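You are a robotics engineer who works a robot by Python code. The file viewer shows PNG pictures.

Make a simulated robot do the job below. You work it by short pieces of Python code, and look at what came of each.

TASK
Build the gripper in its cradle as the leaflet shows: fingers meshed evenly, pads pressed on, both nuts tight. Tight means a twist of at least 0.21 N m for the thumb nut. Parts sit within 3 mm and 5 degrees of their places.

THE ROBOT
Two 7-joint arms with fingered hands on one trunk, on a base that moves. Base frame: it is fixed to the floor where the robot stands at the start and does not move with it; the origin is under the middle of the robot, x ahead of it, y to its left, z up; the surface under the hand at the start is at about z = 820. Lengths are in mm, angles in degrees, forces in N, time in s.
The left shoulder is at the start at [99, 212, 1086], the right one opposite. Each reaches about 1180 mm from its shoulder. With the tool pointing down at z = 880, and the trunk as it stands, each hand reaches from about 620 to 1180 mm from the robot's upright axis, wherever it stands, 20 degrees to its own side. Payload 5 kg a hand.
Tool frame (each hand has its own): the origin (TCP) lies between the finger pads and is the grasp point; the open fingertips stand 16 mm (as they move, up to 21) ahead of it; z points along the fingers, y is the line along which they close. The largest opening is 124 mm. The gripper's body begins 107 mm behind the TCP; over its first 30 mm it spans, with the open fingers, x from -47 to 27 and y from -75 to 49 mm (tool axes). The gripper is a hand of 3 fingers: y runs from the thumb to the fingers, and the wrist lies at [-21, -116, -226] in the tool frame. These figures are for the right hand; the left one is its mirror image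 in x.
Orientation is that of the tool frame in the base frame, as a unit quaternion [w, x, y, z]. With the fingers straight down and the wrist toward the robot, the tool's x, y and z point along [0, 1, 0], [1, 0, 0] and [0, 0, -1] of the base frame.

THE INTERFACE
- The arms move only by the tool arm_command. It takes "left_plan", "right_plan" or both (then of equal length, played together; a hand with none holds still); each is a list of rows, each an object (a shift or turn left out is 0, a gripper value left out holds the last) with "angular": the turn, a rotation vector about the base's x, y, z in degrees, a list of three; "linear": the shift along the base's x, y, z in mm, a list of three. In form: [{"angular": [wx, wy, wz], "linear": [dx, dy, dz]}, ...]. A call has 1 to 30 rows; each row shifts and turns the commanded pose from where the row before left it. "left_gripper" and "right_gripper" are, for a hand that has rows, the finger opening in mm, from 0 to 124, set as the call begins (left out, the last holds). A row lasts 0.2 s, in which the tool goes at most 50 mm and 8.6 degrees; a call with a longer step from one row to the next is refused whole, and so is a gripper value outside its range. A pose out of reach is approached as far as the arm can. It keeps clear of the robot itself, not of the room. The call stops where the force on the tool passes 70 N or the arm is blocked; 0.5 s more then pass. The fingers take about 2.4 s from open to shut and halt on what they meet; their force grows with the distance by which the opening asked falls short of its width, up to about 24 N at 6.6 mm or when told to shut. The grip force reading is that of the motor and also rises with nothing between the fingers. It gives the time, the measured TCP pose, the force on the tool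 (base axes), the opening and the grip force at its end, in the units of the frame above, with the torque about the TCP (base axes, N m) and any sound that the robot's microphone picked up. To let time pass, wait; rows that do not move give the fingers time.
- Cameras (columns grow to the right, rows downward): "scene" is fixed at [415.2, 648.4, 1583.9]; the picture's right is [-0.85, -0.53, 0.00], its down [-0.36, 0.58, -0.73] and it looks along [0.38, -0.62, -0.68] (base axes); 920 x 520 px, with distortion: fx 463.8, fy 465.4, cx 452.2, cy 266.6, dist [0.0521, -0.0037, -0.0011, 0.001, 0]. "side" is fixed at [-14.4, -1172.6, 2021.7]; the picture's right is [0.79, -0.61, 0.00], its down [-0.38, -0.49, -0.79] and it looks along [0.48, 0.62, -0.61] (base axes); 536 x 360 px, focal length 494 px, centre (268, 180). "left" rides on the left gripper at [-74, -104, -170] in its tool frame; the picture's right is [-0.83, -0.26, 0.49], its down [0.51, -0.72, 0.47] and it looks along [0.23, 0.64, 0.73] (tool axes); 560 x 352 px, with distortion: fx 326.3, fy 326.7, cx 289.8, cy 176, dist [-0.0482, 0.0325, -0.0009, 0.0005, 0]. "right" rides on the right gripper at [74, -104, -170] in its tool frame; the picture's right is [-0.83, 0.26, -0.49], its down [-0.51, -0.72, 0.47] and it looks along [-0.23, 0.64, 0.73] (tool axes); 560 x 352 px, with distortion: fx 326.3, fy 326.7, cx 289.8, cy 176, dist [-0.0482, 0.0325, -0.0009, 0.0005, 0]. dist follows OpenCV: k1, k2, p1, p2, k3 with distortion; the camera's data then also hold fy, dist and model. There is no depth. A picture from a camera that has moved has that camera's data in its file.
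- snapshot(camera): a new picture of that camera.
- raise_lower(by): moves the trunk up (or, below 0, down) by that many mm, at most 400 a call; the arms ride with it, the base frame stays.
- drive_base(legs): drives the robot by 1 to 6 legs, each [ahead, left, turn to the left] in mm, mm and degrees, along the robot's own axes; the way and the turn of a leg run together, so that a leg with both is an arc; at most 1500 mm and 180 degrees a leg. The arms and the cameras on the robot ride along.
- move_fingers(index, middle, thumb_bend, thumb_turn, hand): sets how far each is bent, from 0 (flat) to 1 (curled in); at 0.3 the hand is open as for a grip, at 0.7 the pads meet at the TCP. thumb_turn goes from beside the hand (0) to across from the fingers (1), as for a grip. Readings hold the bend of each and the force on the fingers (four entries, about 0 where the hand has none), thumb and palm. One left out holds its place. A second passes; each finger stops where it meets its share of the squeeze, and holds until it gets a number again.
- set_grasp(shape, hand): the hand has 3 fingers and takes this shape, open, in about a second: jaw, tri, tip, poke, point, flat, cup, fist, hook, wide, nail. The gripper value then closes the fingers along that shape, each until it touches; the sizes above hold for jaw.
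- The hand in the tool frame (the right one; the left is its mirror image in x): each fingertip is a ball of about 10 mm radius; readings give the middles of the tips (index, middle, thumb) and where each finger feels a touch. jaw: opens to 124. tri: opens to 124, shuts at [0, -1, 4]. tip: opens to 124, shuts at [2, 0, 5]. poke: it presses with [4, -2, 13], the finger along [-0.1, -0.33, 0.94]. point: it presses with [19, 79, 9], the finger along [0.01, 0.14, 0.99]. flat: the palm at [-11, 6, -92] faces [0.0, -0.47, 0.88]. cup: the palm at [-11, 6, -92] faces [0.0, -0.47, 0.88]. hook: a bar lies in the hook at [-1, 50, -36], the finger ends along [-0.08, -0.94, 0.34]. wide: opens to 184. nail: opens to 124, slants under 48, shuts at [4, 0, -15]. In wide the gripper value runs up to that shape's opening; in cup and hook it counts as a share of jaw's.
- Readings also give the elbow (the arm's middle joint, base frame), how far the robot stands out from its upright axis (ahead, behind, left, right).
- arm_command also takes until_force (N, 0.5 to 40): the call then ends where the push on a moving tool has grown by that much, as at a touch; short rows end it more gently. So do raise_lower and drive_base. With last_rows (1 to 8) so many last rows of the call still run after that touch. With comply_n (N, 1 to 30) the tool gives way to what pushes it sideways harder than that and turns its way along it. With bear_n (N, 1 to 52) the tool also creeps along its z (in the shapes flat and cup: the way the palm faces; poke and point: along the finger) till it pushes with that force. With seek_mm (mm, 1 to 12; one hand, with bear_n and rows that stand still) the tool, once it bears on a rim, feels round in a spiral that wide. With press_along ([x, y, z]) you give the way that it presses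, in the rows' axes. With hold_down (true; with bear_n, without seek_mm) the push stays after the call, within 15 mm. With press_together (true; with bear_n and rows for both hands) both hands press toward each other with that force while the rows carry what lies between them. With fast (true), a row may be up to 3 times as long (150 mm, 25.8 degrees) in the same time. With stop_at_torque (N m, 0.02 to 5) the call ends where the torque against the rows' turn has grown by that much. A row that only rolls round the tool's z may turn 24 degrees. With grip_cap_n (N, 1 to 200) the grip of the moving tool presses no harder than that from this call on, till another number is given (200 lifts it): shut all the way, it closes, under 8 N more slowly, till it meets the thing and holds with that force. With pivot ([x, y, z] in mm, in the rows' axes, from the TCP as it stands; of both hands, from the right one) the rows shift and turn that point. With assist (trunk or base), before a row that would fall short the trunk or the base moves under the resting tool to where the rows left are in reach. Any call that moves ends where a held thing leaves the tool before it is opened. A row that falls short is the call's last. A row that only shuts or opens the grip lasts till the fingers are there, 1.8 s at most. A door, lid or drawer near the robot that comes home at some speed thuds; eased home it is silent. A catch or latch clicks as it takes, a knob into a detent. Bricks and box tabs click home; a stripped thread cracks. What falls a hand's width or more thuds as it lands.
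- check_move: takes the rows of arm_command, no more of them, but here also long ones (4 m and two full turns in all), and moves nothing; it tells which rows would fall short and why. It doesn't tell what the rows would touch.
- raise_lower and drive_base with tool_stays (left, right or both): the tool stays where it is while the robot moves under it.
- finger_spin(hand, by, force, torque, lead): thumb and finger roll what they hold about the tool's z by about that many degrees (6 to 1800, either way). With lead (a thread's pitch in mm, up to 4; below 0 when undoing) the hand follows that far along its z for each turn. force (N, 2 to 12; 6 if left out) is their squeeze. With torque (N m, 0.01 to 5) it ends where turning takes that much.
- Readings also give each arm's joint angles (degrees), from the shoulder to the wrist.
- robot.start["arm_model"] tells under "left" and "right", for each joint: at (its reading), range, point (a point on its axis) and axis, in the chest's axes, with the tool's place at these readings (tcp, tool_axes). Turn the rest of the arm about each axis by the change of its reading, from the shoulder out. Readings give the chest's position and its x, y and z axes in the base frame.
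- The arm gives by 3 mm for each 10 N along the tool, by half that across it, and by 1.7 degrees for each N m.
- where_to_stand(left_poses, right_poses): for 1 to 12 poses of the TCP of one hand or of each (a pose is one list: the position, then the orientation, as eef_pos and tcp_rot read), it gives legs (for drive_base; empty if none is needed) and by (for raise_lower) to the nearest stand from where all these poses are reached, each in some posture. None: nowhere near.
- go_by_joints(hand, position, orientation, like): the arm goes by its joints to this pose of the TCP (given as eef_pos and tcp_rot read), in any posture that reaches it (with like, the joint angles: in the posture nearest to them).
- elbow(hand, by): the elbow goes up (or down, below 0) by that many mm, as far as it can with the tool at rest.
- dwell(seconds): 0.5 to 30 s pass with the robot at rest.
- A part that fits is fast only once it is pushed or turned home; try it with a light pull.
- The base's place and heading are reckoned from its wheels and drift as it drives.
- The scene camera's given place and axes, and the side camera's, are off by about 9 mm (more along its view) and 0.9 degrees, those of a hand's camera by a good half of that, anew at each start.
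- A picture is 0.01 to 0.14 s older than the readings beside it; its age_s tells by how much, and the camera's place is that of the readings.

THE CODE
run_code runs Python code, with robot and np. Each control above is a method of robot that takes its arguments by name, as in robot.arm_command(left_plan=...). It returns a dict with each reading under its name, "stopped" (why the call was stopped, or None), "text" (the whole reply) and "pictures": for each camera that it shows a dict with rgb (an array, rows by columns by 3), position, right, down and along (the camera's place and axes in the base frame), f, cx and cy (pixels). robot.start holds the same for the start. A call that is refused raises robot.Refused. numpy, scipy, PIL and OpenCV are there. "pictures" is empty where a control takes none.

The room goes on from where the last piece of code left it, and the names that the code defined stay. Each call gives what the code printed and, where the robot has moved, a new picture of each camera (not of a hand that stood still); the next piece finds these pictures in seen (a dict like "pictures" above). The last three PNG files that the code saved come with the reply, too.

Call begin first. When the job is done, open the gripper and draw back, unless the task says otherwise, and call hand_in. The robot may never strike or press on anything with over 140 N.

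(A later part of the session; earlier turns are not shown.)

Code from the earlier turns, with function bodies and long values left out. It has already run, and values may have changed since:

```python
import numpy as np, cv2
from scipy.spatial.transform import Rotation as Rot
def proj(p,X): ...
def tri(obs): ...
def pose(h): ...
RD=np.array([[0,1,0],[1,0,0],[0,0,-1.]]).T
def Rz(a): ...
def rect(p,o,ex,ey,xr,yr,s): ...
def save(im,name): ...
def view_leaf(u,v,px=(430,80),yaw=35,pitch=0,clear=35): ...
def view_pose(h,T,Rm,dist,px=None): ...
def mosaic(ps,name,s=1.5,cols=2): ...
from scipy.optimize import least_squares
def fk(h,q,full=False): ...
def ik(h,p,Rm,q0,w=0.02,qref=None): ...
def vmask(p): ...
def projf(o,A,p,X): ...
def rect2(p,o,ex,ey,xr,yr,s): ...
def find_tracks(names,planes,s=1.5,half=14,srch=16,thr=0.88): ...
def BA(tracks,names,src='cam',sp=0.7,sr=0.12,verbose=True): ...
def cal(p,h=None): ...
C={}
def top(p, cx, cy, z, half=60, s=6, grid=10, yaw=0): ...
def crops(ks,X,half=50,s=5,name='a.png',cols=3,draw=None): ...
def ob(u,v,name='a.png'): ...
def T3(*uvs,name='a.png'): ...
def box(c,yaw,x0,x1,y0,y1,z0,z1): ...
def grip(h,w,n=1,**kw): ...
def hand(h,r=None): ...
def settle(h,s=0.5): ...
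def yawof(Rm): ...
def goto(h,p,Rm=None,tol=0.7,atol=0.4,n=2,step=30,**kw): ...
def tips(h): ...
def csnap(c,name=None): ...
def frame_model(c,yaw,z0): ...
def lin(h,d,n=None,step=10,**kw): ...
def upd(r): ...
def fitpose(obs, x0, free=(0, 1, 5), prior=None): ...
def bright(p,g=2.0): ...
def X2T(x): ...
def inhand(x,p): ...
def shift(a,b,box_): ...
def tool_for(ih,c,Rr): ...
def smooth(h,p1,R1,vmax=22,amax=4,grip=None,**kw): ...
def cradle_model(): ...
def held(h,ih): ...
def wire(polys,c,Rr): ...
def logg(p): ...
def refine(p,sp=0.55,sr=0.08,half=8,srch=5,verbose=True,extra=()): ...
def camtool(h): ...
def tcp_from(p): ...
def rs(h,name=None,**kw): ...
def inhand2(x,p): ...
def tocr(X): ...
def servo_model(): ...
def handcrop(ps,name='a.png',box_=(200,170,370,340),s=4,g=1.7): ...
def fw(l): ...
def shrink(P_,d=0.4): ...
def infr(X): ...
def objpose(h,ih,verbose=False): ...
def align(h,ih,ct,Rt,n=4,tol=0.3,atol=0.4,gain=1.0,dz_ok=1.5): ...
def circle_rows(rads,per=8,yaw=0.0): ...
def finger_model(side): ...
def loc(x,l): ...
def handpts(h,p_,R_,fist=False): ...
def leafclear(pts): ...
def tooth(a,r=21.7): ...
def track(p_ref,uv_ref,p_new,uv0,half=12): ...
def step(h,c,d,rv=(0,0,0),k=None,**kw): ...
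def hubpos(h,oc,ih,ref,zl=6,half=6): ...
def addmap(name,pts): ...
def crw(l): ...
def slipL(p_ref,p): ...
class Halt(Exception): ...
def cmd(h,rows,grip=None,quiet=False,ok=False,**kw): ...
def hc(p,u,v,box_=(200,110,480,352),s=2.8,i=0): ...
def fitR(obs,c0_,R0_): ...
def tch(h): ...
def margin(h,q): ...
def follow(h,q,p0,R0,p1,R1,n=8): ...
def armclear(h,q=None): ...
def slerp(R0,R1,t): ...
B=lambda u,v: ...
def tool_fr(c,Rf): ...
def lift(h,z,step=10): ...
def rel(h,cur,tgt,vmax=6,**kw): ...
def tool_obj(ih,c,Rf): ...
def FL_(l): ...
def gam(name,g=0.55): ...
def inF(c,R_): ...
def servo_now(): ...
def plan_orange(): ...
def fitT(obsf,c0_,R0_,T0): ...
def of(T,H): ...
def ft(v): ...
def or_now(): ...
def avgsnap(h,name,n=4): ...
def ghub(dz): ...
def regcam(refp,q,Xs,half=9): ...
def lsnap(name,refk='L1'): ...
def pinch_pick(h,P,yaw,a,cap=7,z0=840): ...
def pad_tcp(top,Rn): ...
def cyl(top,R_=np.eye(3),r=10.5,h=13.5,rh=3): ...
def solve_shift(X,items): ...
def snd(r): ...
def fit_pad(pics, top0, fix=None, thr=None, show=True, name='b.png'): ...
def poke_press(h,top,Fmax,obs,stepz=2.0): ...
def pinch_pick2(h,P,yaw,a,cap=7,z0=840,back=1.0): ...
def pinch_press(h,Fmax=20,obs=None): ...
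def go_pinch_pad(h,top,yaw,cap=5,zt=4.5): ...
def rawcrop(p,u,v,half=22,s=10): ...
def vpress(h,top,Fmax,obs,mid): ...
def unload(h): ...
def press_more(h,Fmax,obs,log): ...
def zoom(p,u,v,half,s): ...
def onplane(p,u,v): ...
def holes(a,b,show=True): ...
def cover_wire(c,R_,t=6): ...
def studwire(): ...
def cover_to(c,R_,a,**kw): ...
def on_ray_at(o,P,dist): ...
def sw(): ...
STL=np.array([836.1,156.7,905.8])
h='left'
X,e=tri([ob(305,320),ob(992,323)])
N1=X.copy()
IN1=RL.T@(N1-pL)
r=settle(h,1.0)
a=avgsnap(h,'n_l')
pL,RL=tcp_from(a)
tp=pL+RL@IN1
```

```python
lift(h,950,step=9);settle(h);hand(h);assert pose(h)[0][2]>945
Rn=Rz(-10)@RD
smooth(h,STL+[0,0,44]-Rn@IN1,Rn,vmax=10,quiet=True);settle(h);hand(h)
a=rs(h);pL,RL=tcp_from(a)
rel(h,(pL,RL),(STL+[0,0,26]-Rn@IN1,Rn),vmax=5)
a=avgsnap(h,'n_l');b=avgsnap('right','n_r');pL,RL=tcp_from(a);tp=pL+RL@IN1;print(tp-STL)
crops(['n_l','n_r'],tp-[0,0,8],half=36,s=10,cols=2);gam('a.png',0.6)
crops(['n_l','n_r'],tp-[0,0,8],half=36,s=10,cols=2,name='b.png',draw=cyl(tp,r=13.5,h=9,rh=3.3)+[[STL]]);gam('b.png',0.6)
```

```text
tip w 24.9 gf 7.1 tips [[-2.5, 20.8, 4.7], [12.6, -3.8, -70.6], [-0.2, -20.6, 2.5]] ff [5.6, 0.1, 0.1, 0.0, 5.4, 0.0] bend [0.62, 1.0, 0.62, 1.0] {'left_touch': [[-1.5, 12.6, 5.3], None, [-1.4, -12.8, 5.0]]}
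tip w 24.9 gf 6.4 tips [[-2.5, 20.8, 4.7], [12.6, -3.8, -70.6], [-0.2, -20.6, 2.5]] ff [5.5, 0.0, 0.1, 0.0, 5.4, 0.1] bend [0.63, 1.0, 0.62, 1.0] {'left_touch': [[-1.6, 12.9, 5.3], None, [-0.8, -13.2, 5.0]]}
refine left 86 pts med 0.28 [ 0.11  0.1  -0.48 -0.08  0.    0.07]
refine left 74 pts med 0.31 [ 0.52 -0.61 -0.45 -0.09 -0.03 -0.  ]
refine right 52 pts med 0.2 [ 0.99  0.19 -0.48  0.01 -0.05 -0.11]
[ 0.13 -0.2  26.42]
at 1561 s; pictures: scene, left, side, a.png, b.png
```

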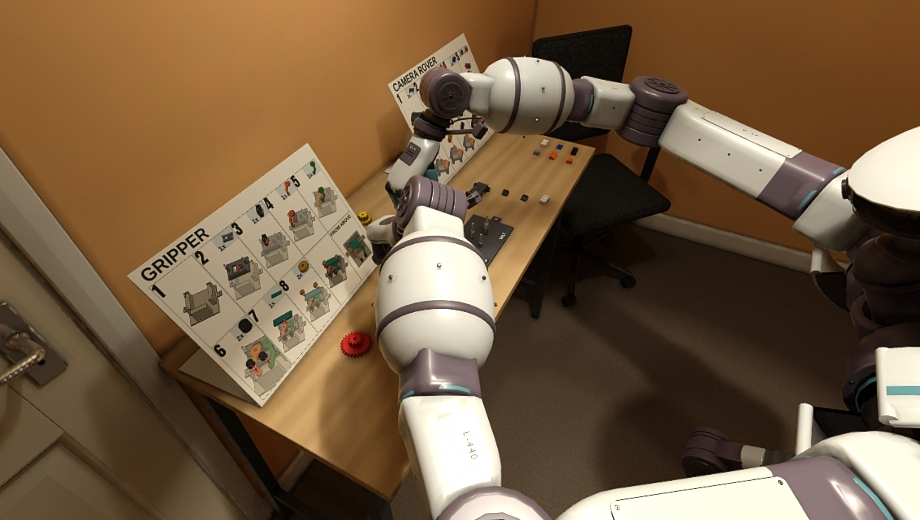

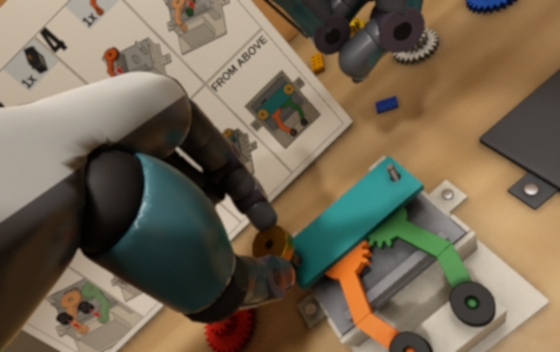

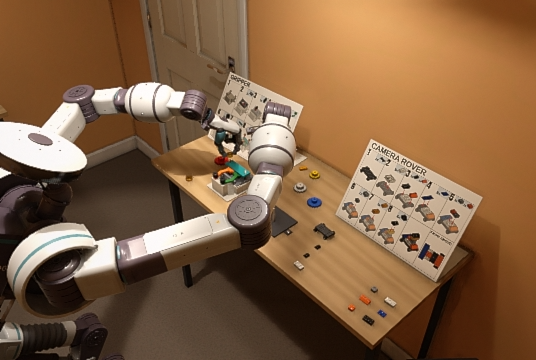

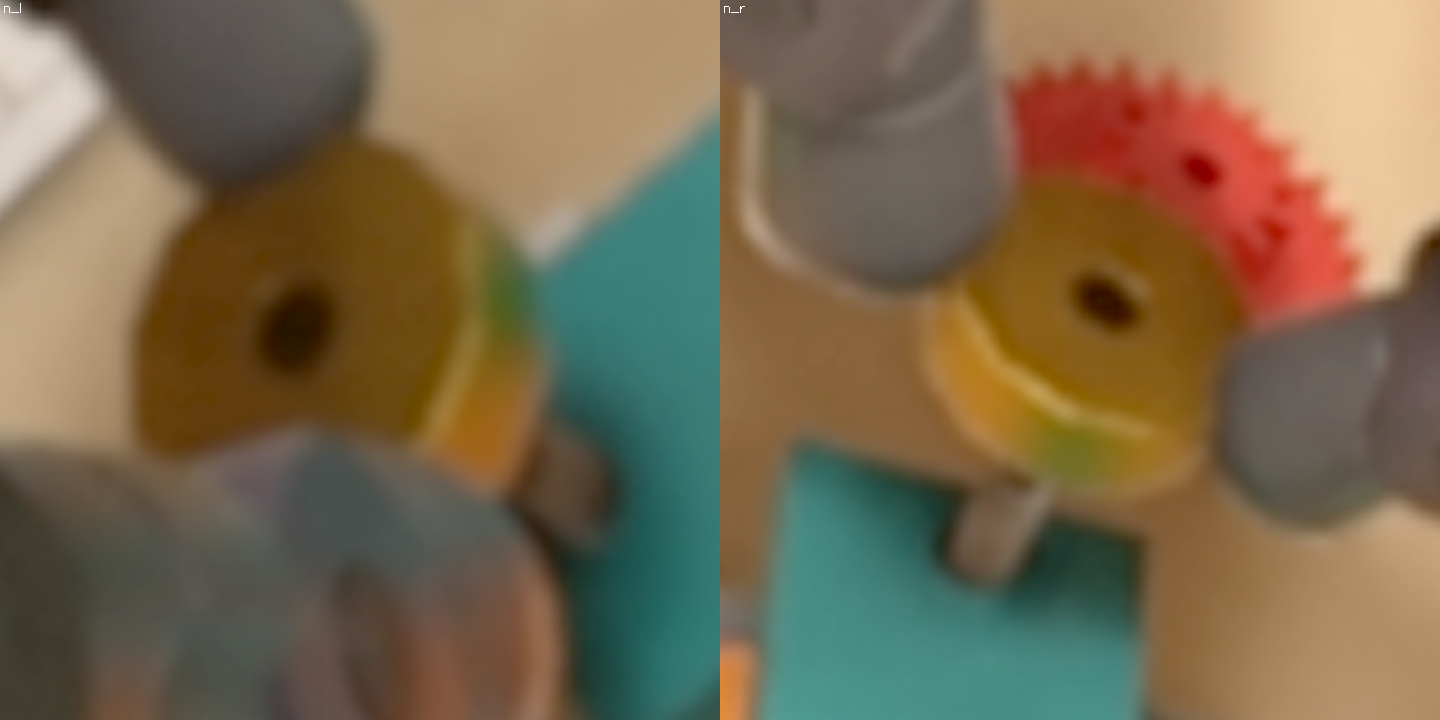

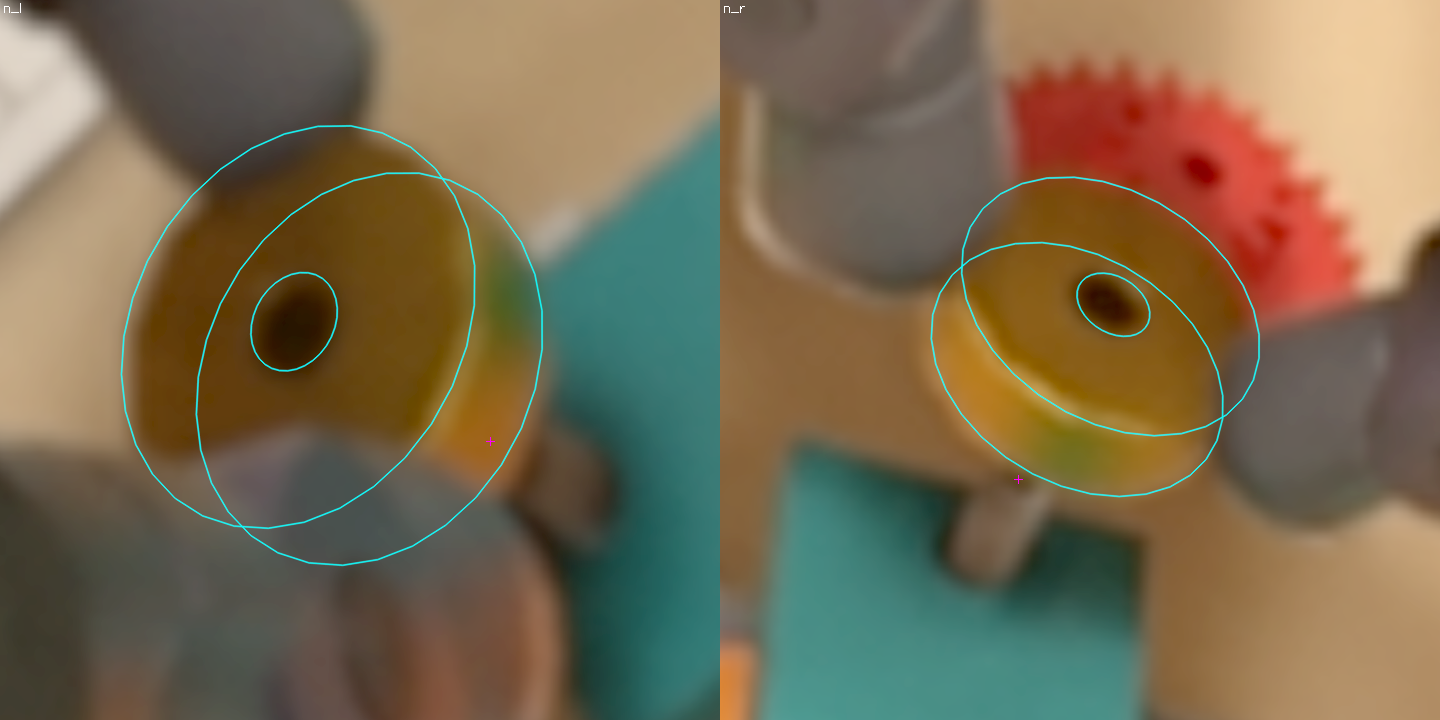

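```python
def fit_nut(far,near,bot,hole,top0,fixh=None):
    an=np.linspace(0,2*np.pi,361)
    def circ(v,r,z):
        R_=Rot.from_rotvec([v[3],v[4],0],degrees=True).as_matrix()
        return v[:3]+np.c_[r*np.cos(an),r*np.sin(an),np.full_like(an,z)]@R_.T
    def dist(v,r,z,o):
        p,u,w=o;uu=proj(p,circ(v,r,z));d=np.linalg.norm(uu-[u,w],axis=1);i=np.argmin(d[:-1])
        t=uu[i+1]-uu[i];t/=np.linalg.norm(t);e=np.array([u,w])-uu[i];return t[0]*e[1]-t[1]*e[0]
    def f(v):
        o=[dist(v,v[5],-0.4,x) for x in far]+[dist(v,v[5]-0.4,-0.3,x) for x in near]+[dist(v,v[5],-v[6],x) for x in bot]
        for p,u,w in hole: o+=list((proj(p,v[:3]-[0,0,0.5])[0]-[u,w])*1.0)
        o+=[(v[5]-13.3)/0.3*0.3,(v[6]-(fixh or 9))/(0.2 if fixh else 2)*0.3]
        return np.array(o)
    s=least_squares(f,np.array([*top0,0,0,13.3,9.]),diff_step=None,x_scale=[1,1,1,3,3,1,1])
    print('nut',s.x,'rms',np.sqrt((s.fun**2).mean()));return s.x
O=lambda L:[ob(*u) for u in L]
far=O([(133,370),(140,310),(170,230),(148,440),(370,140),(420,170),(1040,175),(1100,178),(1170,205),(1230,265),(1252,310)])
near=O([(470,230),(473,300),(455,380),(428,435),(962,300),(1000,365),(1075,415),(1145,430)])
bot=O([(520,240),(543,310),(548,380),(525,455),(925,330),(935,400),(985,465),(1080,497),(1150,490),(1200,455)])
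hole=O([(296,328),(1108,300)])
vn=fit_nut(far,near,bot,hole,tp);print(vn[:3]-tp)
vn8=fit_nut(far,near,bot,hole,tp,fixh=8);vn9=fit_nut(far,near,bot,hole,tp,fixh=9.01)
Rnut=Rot.from_rotvec([vn[3],vn[4],0],degrees=True).as_matrix()
crops(['n_l','n_r'],tp-[0,0,8],half=36,s=10,cols=2,name='b.png',draw=cyl(vn[:3],Rnut,r=vn[5],h=vn[6],rh=3.3)+[[STL],[STL-[0,0,13.7]]]);gam('b.png',0.6)
```

```text
nut [835.4  156.12 932.89   2.74  -2.35  13.03  11.13] rms 0.38104268361821797
[-0.83 -0.38  0.67]
nut [835.56 156.48 932.25   0.35  -0.44  13.5    9.18] rms 0.6074871201215026
nut [835.52 156.38 932.44   1.01  -1.    13.35   9.77] rms 0.4933638871336642
at 1561 s; pictures: b.png
```

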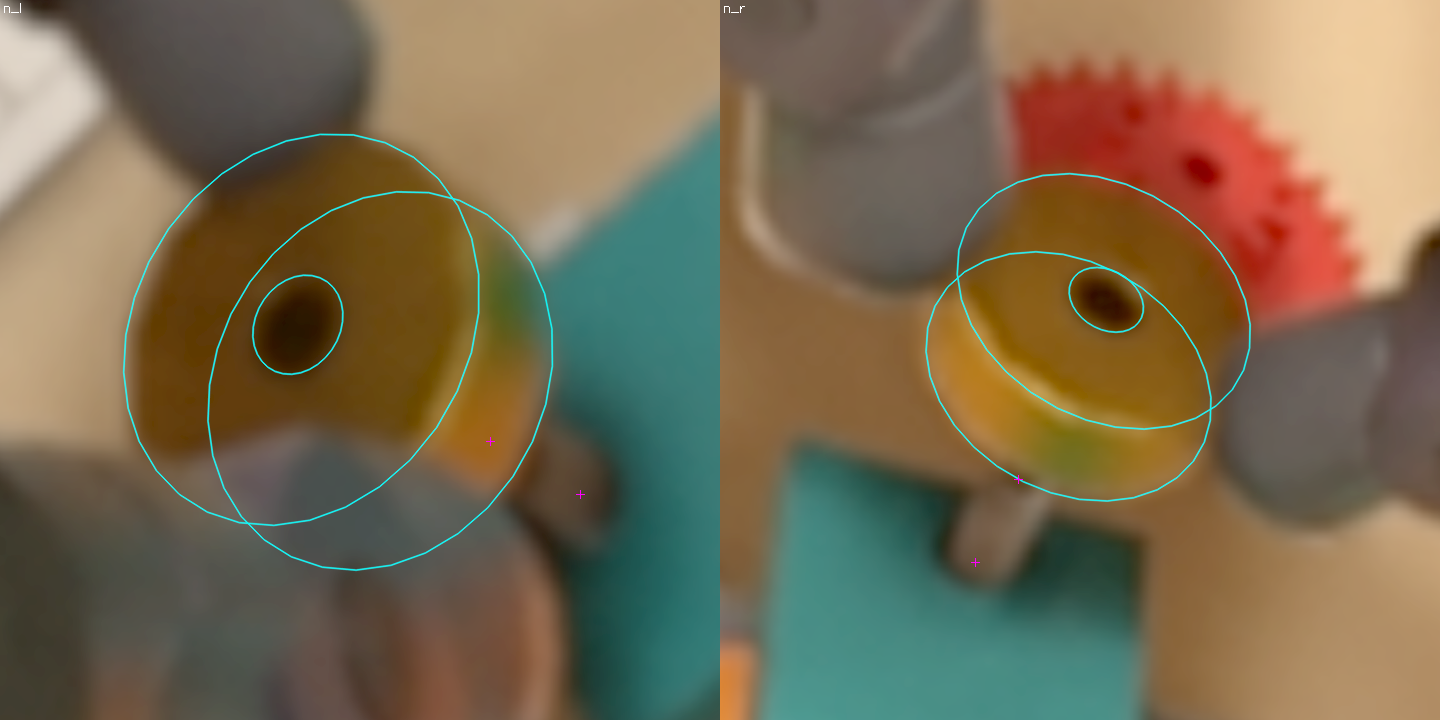

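```python
v,res=solve_shift(STL-[0,0,13.7],[(a,(-1.2,-0.4)),(b,(0.9,-1.0))]);print(v,res)
STL2=STL+[0.6,0.4,0]
IN1=RL.T@(tp+[-0.6,-0.2,0.3]-pL)
d=STL2-(pL+RL@IN1);print(d)
lin(h,[d[0],d[1],-8],n=4,quiet=True,until_force=1.5);r=settle(h);print(r['left_mean force'])
a=rs(h);pL,RL=tcp_from(a);tp=pL+RL@IN1;print(tp-STL2)
d=STL2-tp
for i in range(12):
    lin(h,[d[0],d[1],-1.0] if i==0 else [0,0,-1.0],n=1,quiet=True,ok=True);r=settle(h);F=np.array(r['left_mean force'])
    a=rs(h);pL,RL=tcp_from(a);tp=pL+RL@IN1
    print(tp-STL2,F,r['left_finger forces'][0],snd(r))
    if F[2]>0.7 or np.hypot(F[0],F[1])>1.2: break
a=avgsnap(h,'n_l');b=avgsnap('right','n_r')
crops(['n_l','n_r'],tp-[0,0,8],half=36,s=10,cols=2,draw=cyl(tp,r=13.3,h=11,rh=3.3));gam('a.png',0.6)
```

```text
[0.32 0.4  1.17] [-0.14 -0.05 -0.17  0.09]
[  1.07   0.8  -26.72]
[-0.15, 0.16, -0.36]
refine left 72 pts med 0.38 [ 0.05  0.17  0.32 -0.03 -0.04 -0.02]
[-0.33 -0.63 18.29]
refine left 72 pts med 0.36 [ 0.79 -0.7  -0.21 -0.02 -0.04 -0.  ]
[ 0.6   0.07 17.19] [-0.1  -0.1  -0.34] 5.5 {}
refine left 71 pts med 0.36 [ 0.44 -0.42 -0.29 -0.02 -0.01  0.03]
[ 0.73 -0.07 16.06] [-0.03 -0.17 -0.17] 5.6 {}
refine left 72 pts med 0.39 [ 0.44 -0.42 -0.43 -0.02 -0.01  0.04]
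[ 0.66 -0.02 16.15] [ 0.02  0.1  -0.27] 5.5 {}
refine left 68 pts med 0.41 [ 0.23 -0.58  0.07 -0.03 -0.01  0.05]
[ 0.64  0.   14.9 ] [ 0.08  0.03 -0.43] 5.5 {}
refine left 67 pts med 0.37 [ 0.64 -0.21  0.09 -0.01 -0.06 -0.06]
[ 0.15  0.77 13.82] [-0.23  0.2  -0.14] 5.6 {}
refine left 65 pts med 0.4 [ 0.05 -0.77  0.15 -0.07 -0.    0.01]
[-0.02  0.77 12.67] [-0.54 -0.2  -0.2 ] 5.7 {}
refine left 62 pts med 0.37 [ 0.12 -0.68  0.02 -0.12 -0.01  0.01]
[-0.04  0.65 11.83] [-0.16  0.02  0.17] 5.6 {}
refine left 58 pts med 0.49 [ 0.13 -0.84  1.14 -0.1  -0.07  0.03]
[ 0.04  0.71 10.55] [-0.16 -0.51 -0.13] 5.5 {}
refine left 61 pts med 0.43 [ 0.02  0.01  0.43 -0.01 -0.04  0.04]
[0.06 0.51 9.52] [-0.14 -0.16 -0.5 ] 5.4 {}
refine left 60 pts med 0.4 [-0.54  0.01  0.8   0.04  0.01 -0.03]
[0.08 0.49 8.48] [-0.29 -0.43 -0.24] 5.5 {}
refine left 60 pts med 0.46 [ 0.49  0.76  0.36 -0.08 -0.11  0.03]
[0.02 0.3  7.38] [ 0.32 -0.23 -0.47] 5.5 {}
refine left 57 pts med 0.4 [-0.48 -0.3   1.32 -0.03 -0.08 -0.02]
[0.12 0.19 6.22] [ 0.1  -0.14 -0.14] 5.5 {}
refine left 58 pts med 0.41 [-0.47 -0.34  1.33 -0.02 -0.08 -0.01]
refine right 51 pts med 0.2 [ 0.96  0.18 -0.45  0.01 -0.04 -0.11]
at 1574 s; pictures: scene, left, side, a.png
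```

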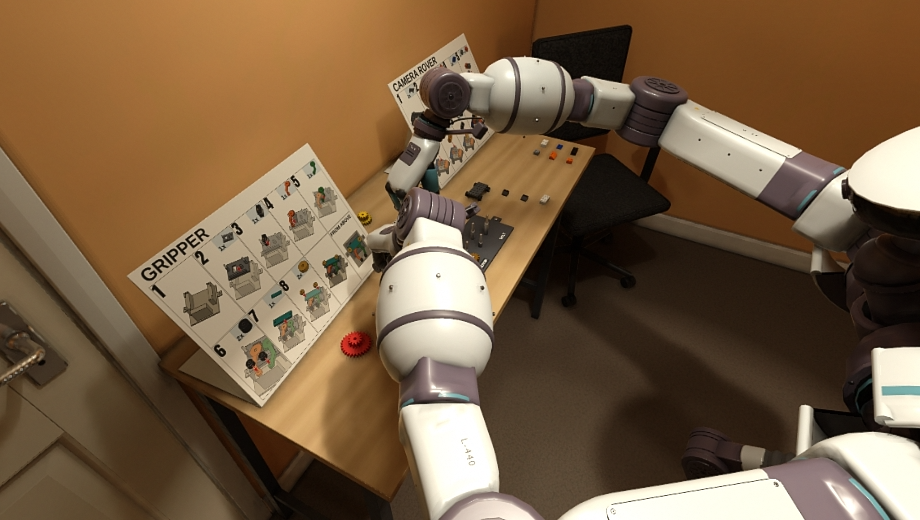

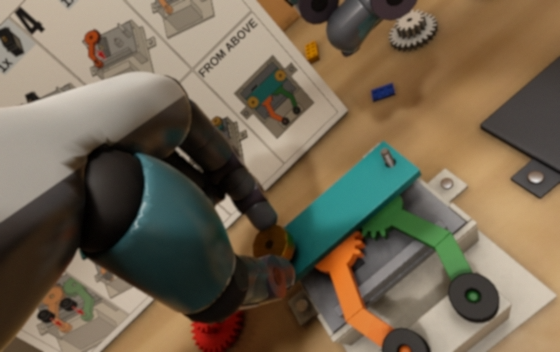

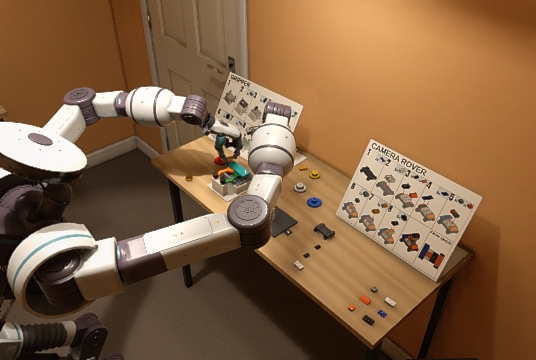

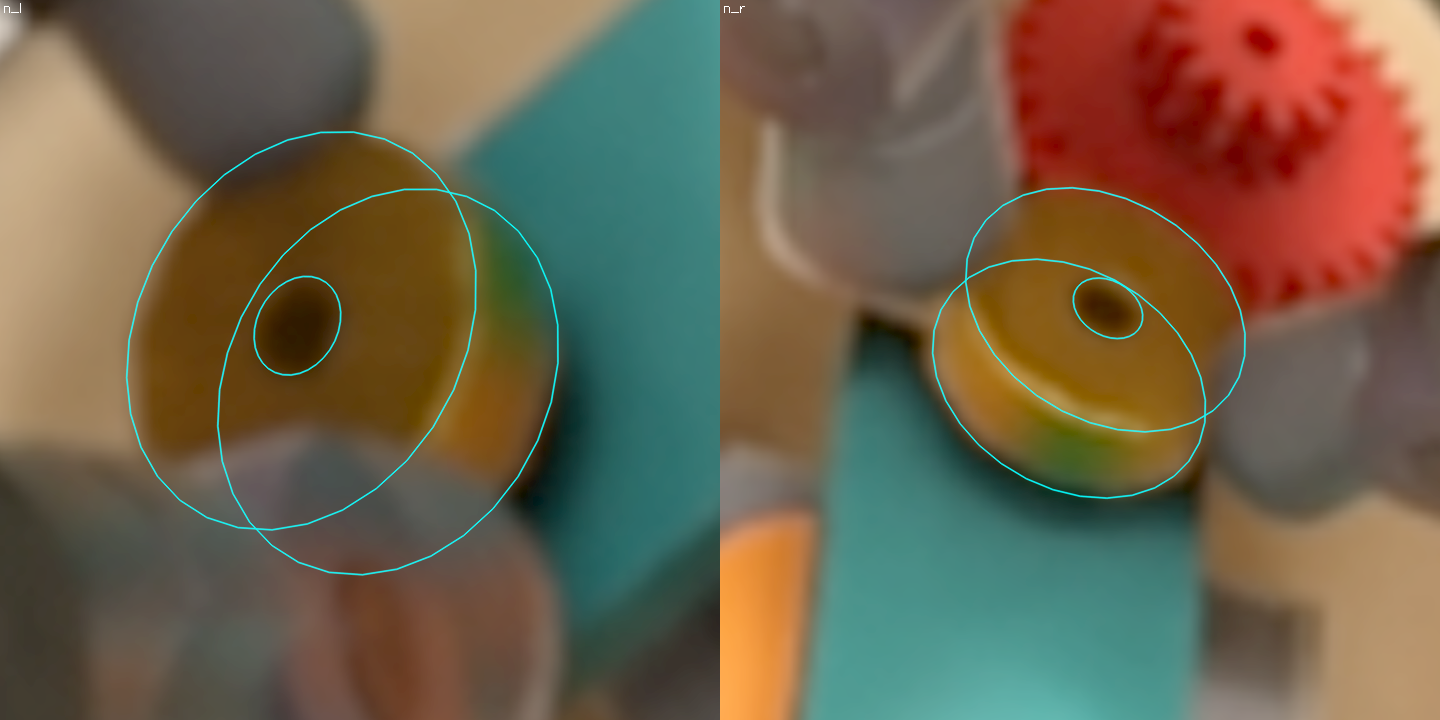

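```python
for i in range(10):
    lin(h,[0,0,-1.0],n=1,quiet=True,ok=True);r=settle(h);F=np.array(r['left_mean force'])
    a=rs(h);pL,RL=tcp_from(a);tp=pL+RL@IN1
    print(tp-STL2,F,r['left_finger forces'][0],snd(r),tch(h))
    if F[2]>1.0 or np.hypot(F[0],F[1])>1.2: break
a=avgsnap(h,'n_l');b=avgsnap('right','n_r')
crops(['n_l','n_r'],tp-[0,0,8],half=36,s=10,cols=2,draw=cyl(tp,r=13.3,h=11,rh=3.3));gam('a.png',0.6)
```

```text
refine left 60 pts med 0.43 [ 0.6   0.02 -0.33 -0.05 -0.04 -0.03]
[0.05 0.28 5.26] [-0.68 -0.1  -0.54] 5.5 {} [[-1.5, 13.3, 5.1], None, [-1.9, -13.1, 5.3]]
refine left 60 pts med 0.43 [ 0.61  0.05 -0.3  -0.05 -0.04 -0.03]
[0.06 0.3  5.28] [-0.11 -0.19 -0.32] 5.5 {} [[-1.5, 13.5, 4.6], None, [-0.5, -13.5, 5.2]]
refine left 58 pts med 0.39 [-0.21 -0.54  0.62 -0.04 -0.01  0.04]
[-0.11 -0.01  4.  ] [-0.11 -1.51  0.12] 5.6 {} [[-0.8, 12.9, 4.3], None, [-1.9, -12.8, 5.1]]
refine left 58 pts med 0.42 [-0.25 -0.52  0.65 -0.04 -0.01  0.04]
refine right 51 pts med 0.19 [ 0.96  0.15 -0.4   0.01 -0.04 -0.11]
at 1577 s; pictures: scene, side, a.png
```

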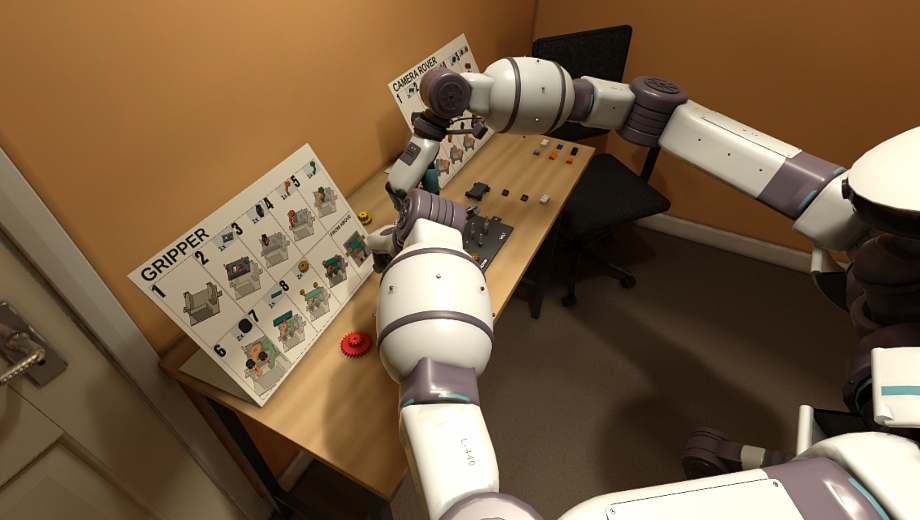

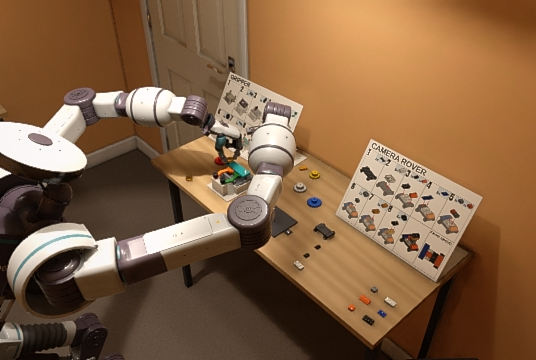

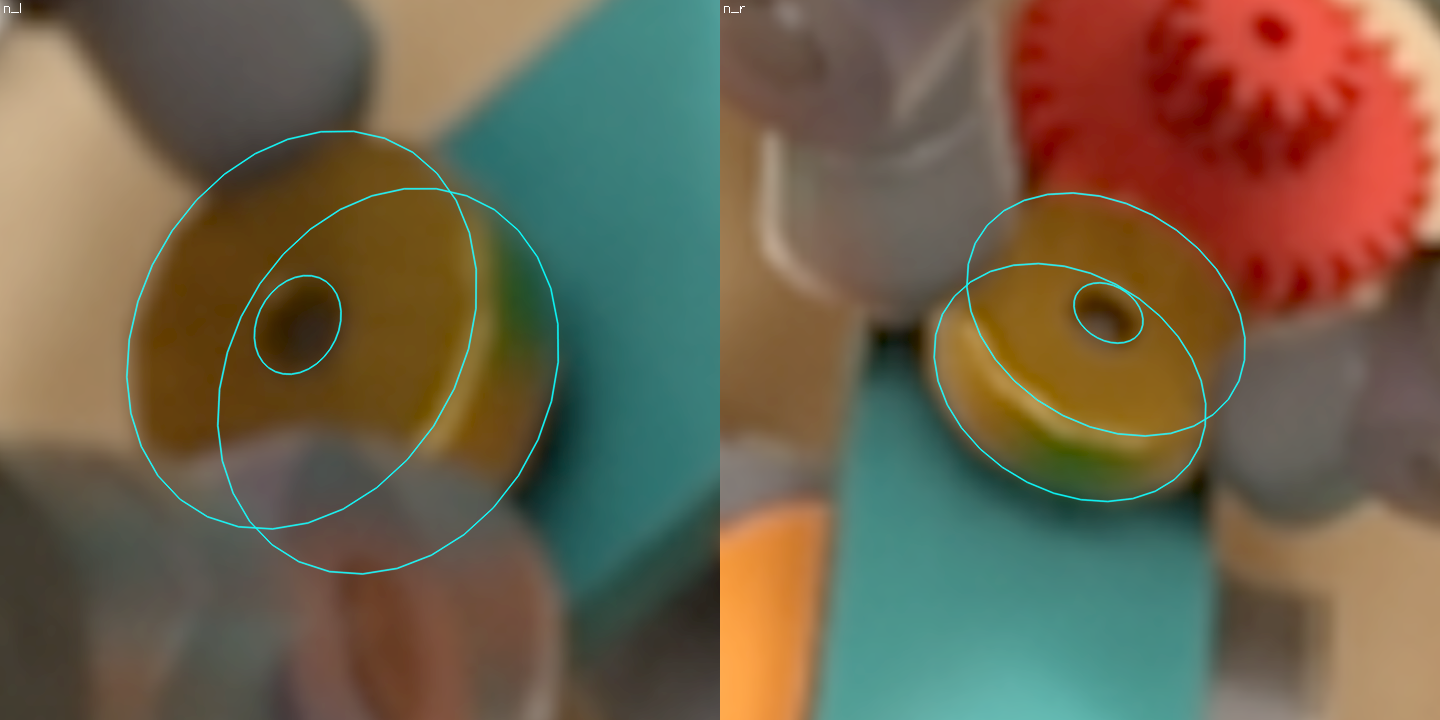

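```python
lin(h,[0,-0.6,0],n=1,quiet=True,ok=True);r=settle(h,1.0);print(r['left_mean force'])
for i in range(5):
    F=np.array(r['left_mean force'])
    lin(h,[np.clip(F[0]*0.25,-0.4,0.4),np.clip(F[1]*0.25,-0.4,0.4),-0.8],n=1,quiet=True,ok=True);r=settle(h,0.8);F=np.array(r['left_mean force'])
    a=rs(h);pL,RL=tcp_from(a);tp=pL+RL@IN1
    print(tp-STL2,F,r['left_finger forces'][0],snd(r),tch(h))
    if F[2]>1.5: break
r=grip(h,35,n=4,grip_cap_n=200,ok=True);r=settle(h);hand(h);print(r['left_mean force'])
a=avgsnap(h,'n_l');b=avgsnap('right','n_r')
crops(['n_l','n_r'],STL2-[0,0,3],half=36,s=10,cols=2);gam('a.png',0.6)
```

```text
[-0.43, -1.36, 0.34]
refine left 59 pts med 0.4 [ 0.15 -0.11  0.42 -0.04 -0.03  0.13]
[-0.54 -0.49  3.74] [-0.44 -0.5   1.76] 5.2 {} [[-2.1, 13.8, 4.7], None, [-1.2, -12.8, 4.9]]
tip w 34.9 gf 0.3 tips [[-1.2, 26.4, 4.7], [11.5, -4.1, -57.0], [0.1, -27.8, 2.9]] ff [0.1, 0.0, 0.0, 0.0, 0.0, 0.0] bend [0.58, 0.93, 0.58, 1.0] {}
[0.22, -0.23, 0.04]
refine left 61 pts med 0.39 [ 0.05  0.26 -0.14 -0.06  0.02  0.06]
refine right 49 pts med 0.2 [ 0.93  0.24 -0.45  0.01 -0.04 -0.11]
at 1582 s; pictures: scene, left, side, a.png
```

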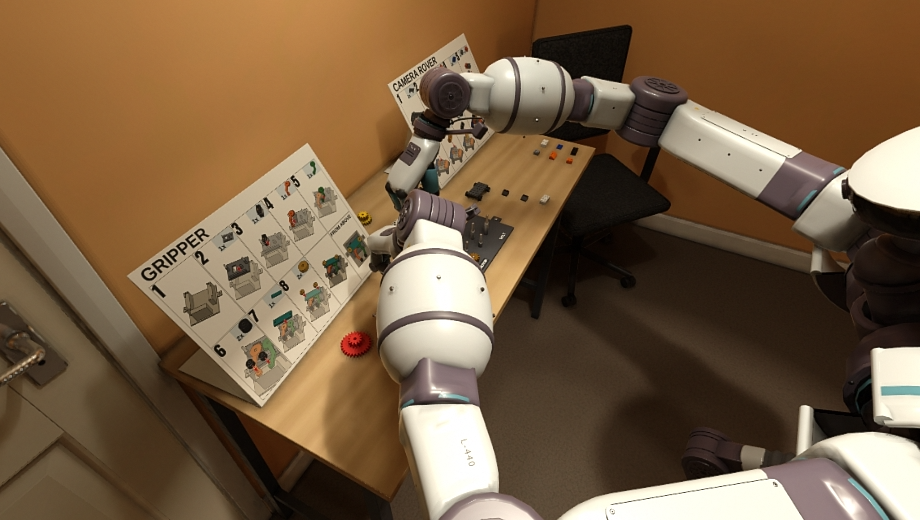

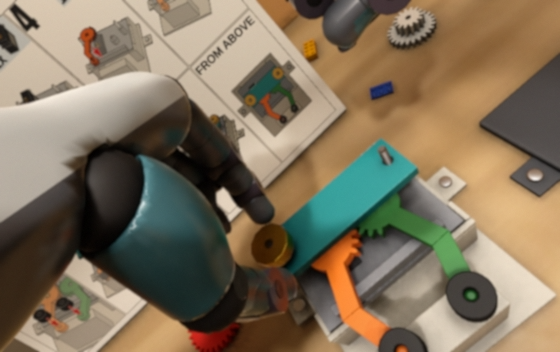

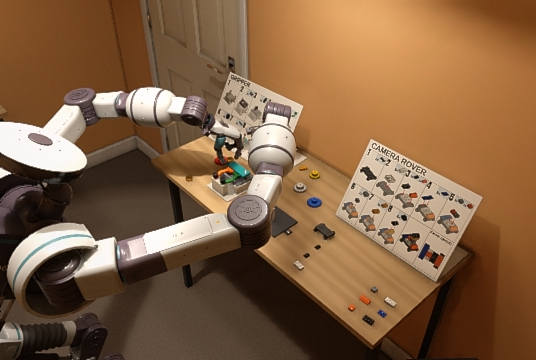

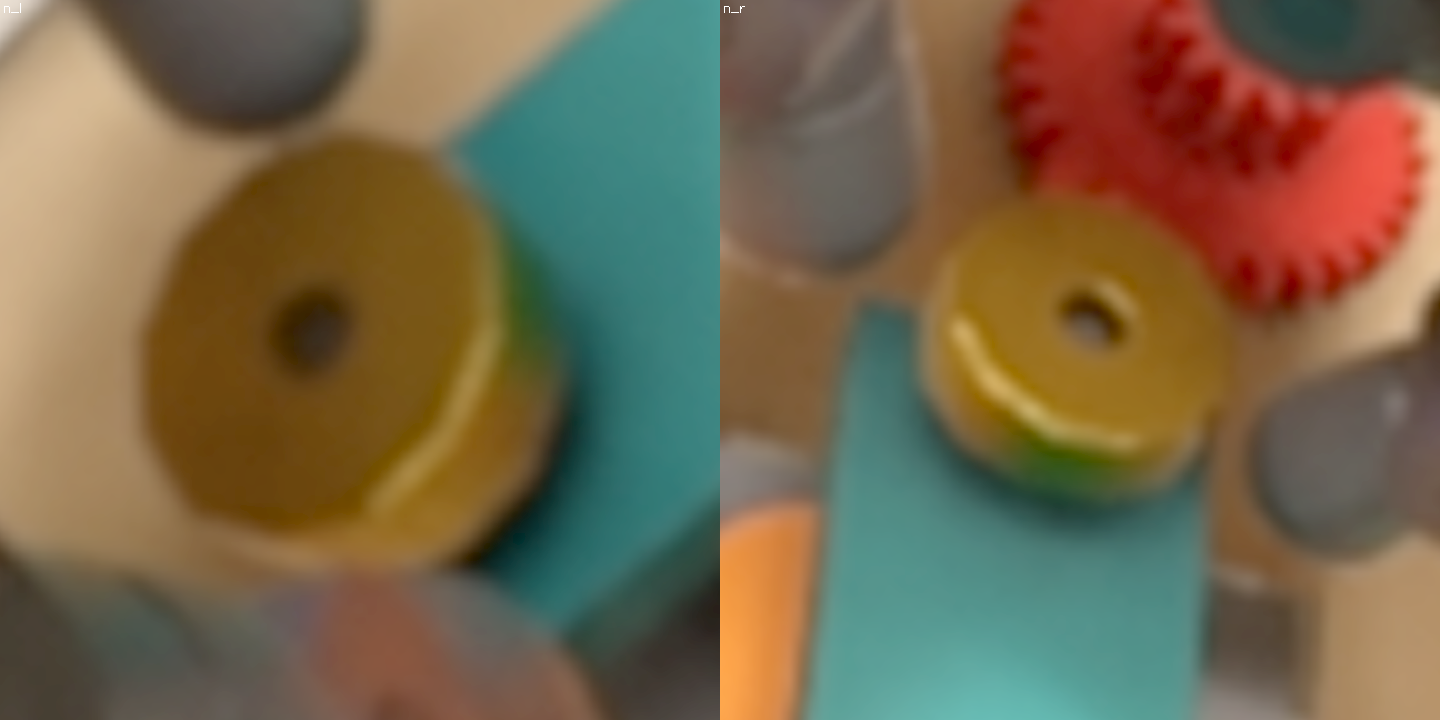

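```python
NT0,e=tri([ob(310,330),ob(1096,318)]);print(NT0,e)
C['nt0l']=a;C['nt0r']=b
pL,RL=tcp_from(a)
Rn=Rz(-10)@RD
pn=NT0-Rn@np.array([-1.0,-0.3,1.5]);print(pn-pL,Rot.from_matrix(Rn@RL.T).as_rotvec(degrees=True))
rel(h,(pL,RL),(pn,Rn),vmax=2)
a=rs(h);print(tcp_from(a)[0]-pn)
r=upd(robot.finger_spin(hand='left',by=360,force=5,torque=0.08,lead=1.0));print(r['text'])
r=settle(h)
a=avgsnap(h,'n_l');b=avgsnap('right','n_r');print(tcp_from(a)[0]-pn)
crops(['n_l','n_r'],STL2-[0,0,3],half=36,s=10,cols=2);gam('a.png',0.6)
```

```text
[836.55 156.69 909.5 ] [0.0, 0.0]
[-0.61 -0.34 -3.07] [ 0.35 -0.22  0.29]
refine left 56 pts med 0.41 [-0.21 -0.08 -0.02 -0.    0.02  0.04]
[-0.63  0.23  0.46]
t: 1608.0
left_eef_pos: [834.2, 156.8, 910.2]
left_tcp_rot: [-0.003, 0.764, 0.645, 0.0]
left_force: [0.6, -1.0, -0.7]
left_mean force: [0.72, -0.14, 0.12]
left_ft_torque: [0.02, -0.01, 0.01]
left_width: 29.6
left_grasp_force: 0.0
left_shape: tip
left_bend: [0.58, 0.95, 0.61, 1.0]
left_finger forces: [0.0, 0.0, 0.1, 0.0, 0.0, 0.1]
left_fingertips: [[-3.1, 25.6, 6.4], [12.4, -3.8, -59.9], [0.9, -26.3, 4.1]]
left_joint angles: [129.8, 47.5, -87.2, 103.4, 65.6, -69.8, 50.2]
left_elbow: [449.7, 541.3, 1096.2]
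right_eef_pos: [884.3, 16.0, 959.6]
right_tcp_rot: [-0.008, 0.158, 0.986, -0.052]
right_force: [-0.3, -0.3, 0.6]
right_mean force: [0.09, -0.07, -0.07]
right_ft_torque: [0.02, 0.02, 0.02]
right_width: 0.0
right_grasp_force: 0.1
right_shape: fist
right_bend: [1.0, 1.0, 0.84, 0.83]
right_finger forces: [0.0, 0.0, 0.0, 0.1, 0.1, 0.1]
right_fingertips: [[9.1, -6.1, -70.1], [-13.5, -9.0, -70.2], [27.3, 20.0, -23.3]]
right_joint angles: [131.4, 23.5, -83.1, 69.7, 104.4, -72.0, -26.2]
right_elbow: [549.9, -372.0, 1117.7]
trunk travel left (down, up): [-266.0, 297.0]
robot x, y, heading: [0.9, -0.1, -0.3]
stands out: [942.0, 298.0, 622.0, 456.0]
chest position: [85.2, 0.2, 1089.9]
chest axes: [[0.803, 0.0, -0.596], [0.0, 1.0, 0.0], [0.596, 0.0, 0.803]]
fingers rolled: 357.0
strokes: 11
refine left 53 pts med 0.44 [-0.08 -0.42  1.18 -0.04 -0.04  0.11]
refine right 53 pts med 0.19 [ 0.95  0.3  -0.5   0.02 -0.04 -0.12]
[-0.56  0.07 -0.85]
at 1608 s; pictures: scene, left, side, a.png
```

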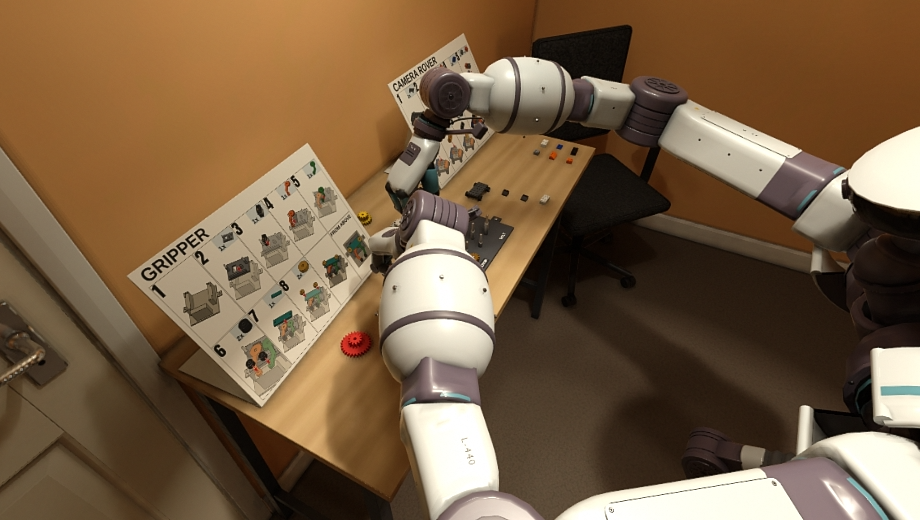

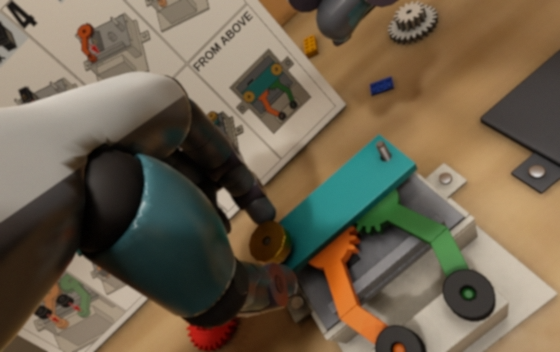

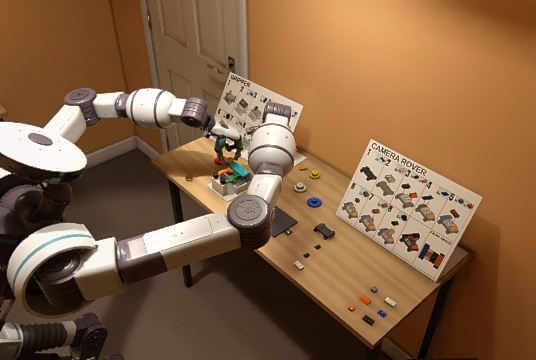

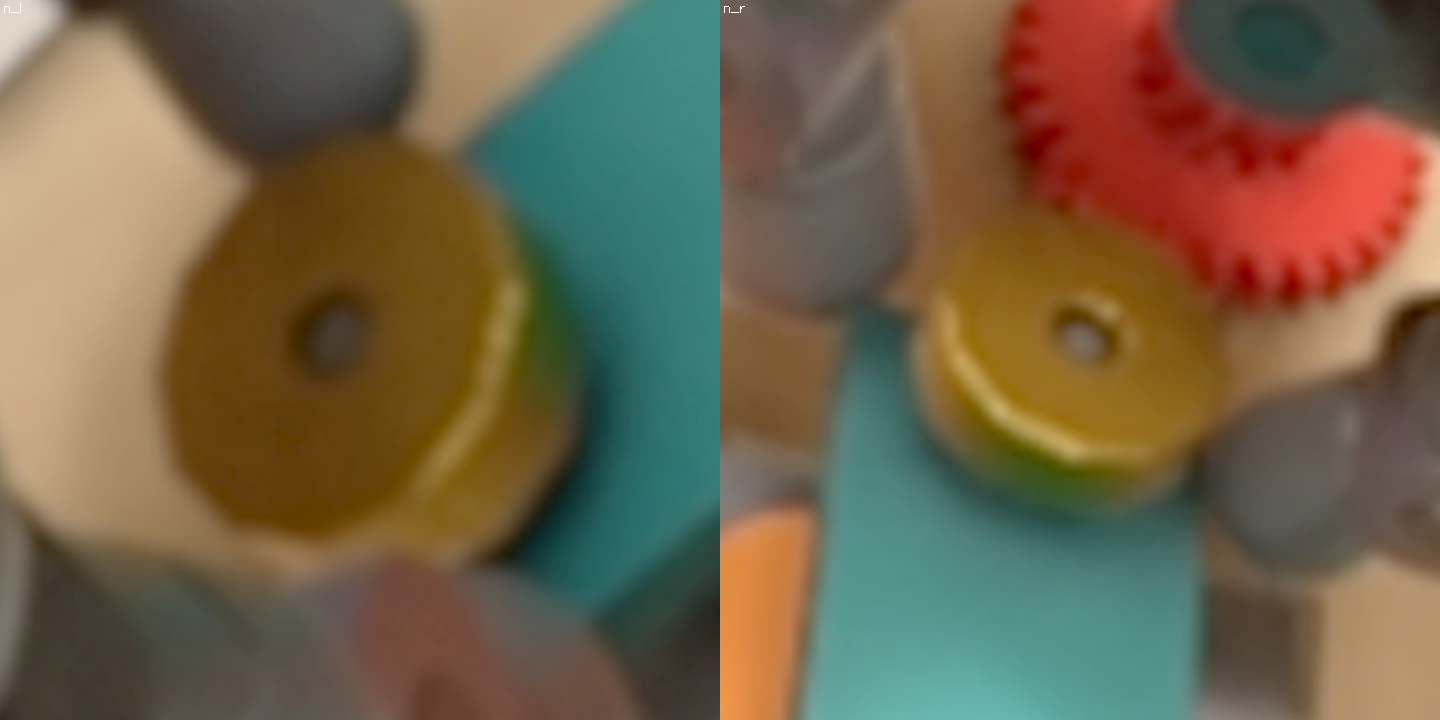

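```python
NT1,e=tri([ob(333,333),ob(1087,335)]);print(NT1,NT1-NT0,e)
def recentre(h,NT,yaw,zt=1.5):
    s_=1 if h=='right' else -1
    a=rs(h);pL,RL=tcp_from(a);Rn=Rz(yaw)@RD
    pn=NT-Rn@np.array([s_*1.0,-0.3,zt]);print('re',pn-pL)
    rel(h,(pL,RL),(pn,Rn),vmax=2)
recentre(h,NT1,-10,1.5)
r=upd(robot.finger_spin(hand='left',by=540,force=5,torque=0.08,lead=1.5))
def spinrep(r): print({k:v for k,v in r.items() if k in('stopped','fingers rolled','strokes') or 'sound' in k or 'spin' in k or 'why' in k},r['text'].split('chest axes')[1].split('\n',1)[1:],r['text'][:0])
spinrep(r);print(r['left_mean force'],r['left_ft_torque'])
r=settle(h)
a=avgsnap(h,'n_l');b=avgsnap('right','n_r');print(tcp_from(a)[0])
crops(['n_l','n_r'],STL2-[0,0,3],half=36,s=10,cols=2);gam('a.png',0.6)
```

```text
[836.39 155.93 907.73] [-0.16 -0.76 -1.77] [0.1, 0.1]
refine left 53 pts med 0.45 [-0.09 -0.42  1.19 -0.03 -0.04  0.11]
re [ 0.41 -0.83 -0.94]
{'stopped': 'the twist at the wrist rose to the torque asked for', 'fingers rolled': 339.0, 'strokes': 9} ['fingers rolled: 339.0\nstrokes: 9\nstopped: the twist at the wrist rose to the torque asked for'] 
Traceback (most recent call last):
  File "code279", line 11, in <module>
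    spinrep(r);print(r['left_mean force'],r['left_ft_torque'])
                     ~^^^^^^^^^^^^^^^^^^^
KeyError: 'left_mean force'
at 1640 s; pictures: scene, left, side
```

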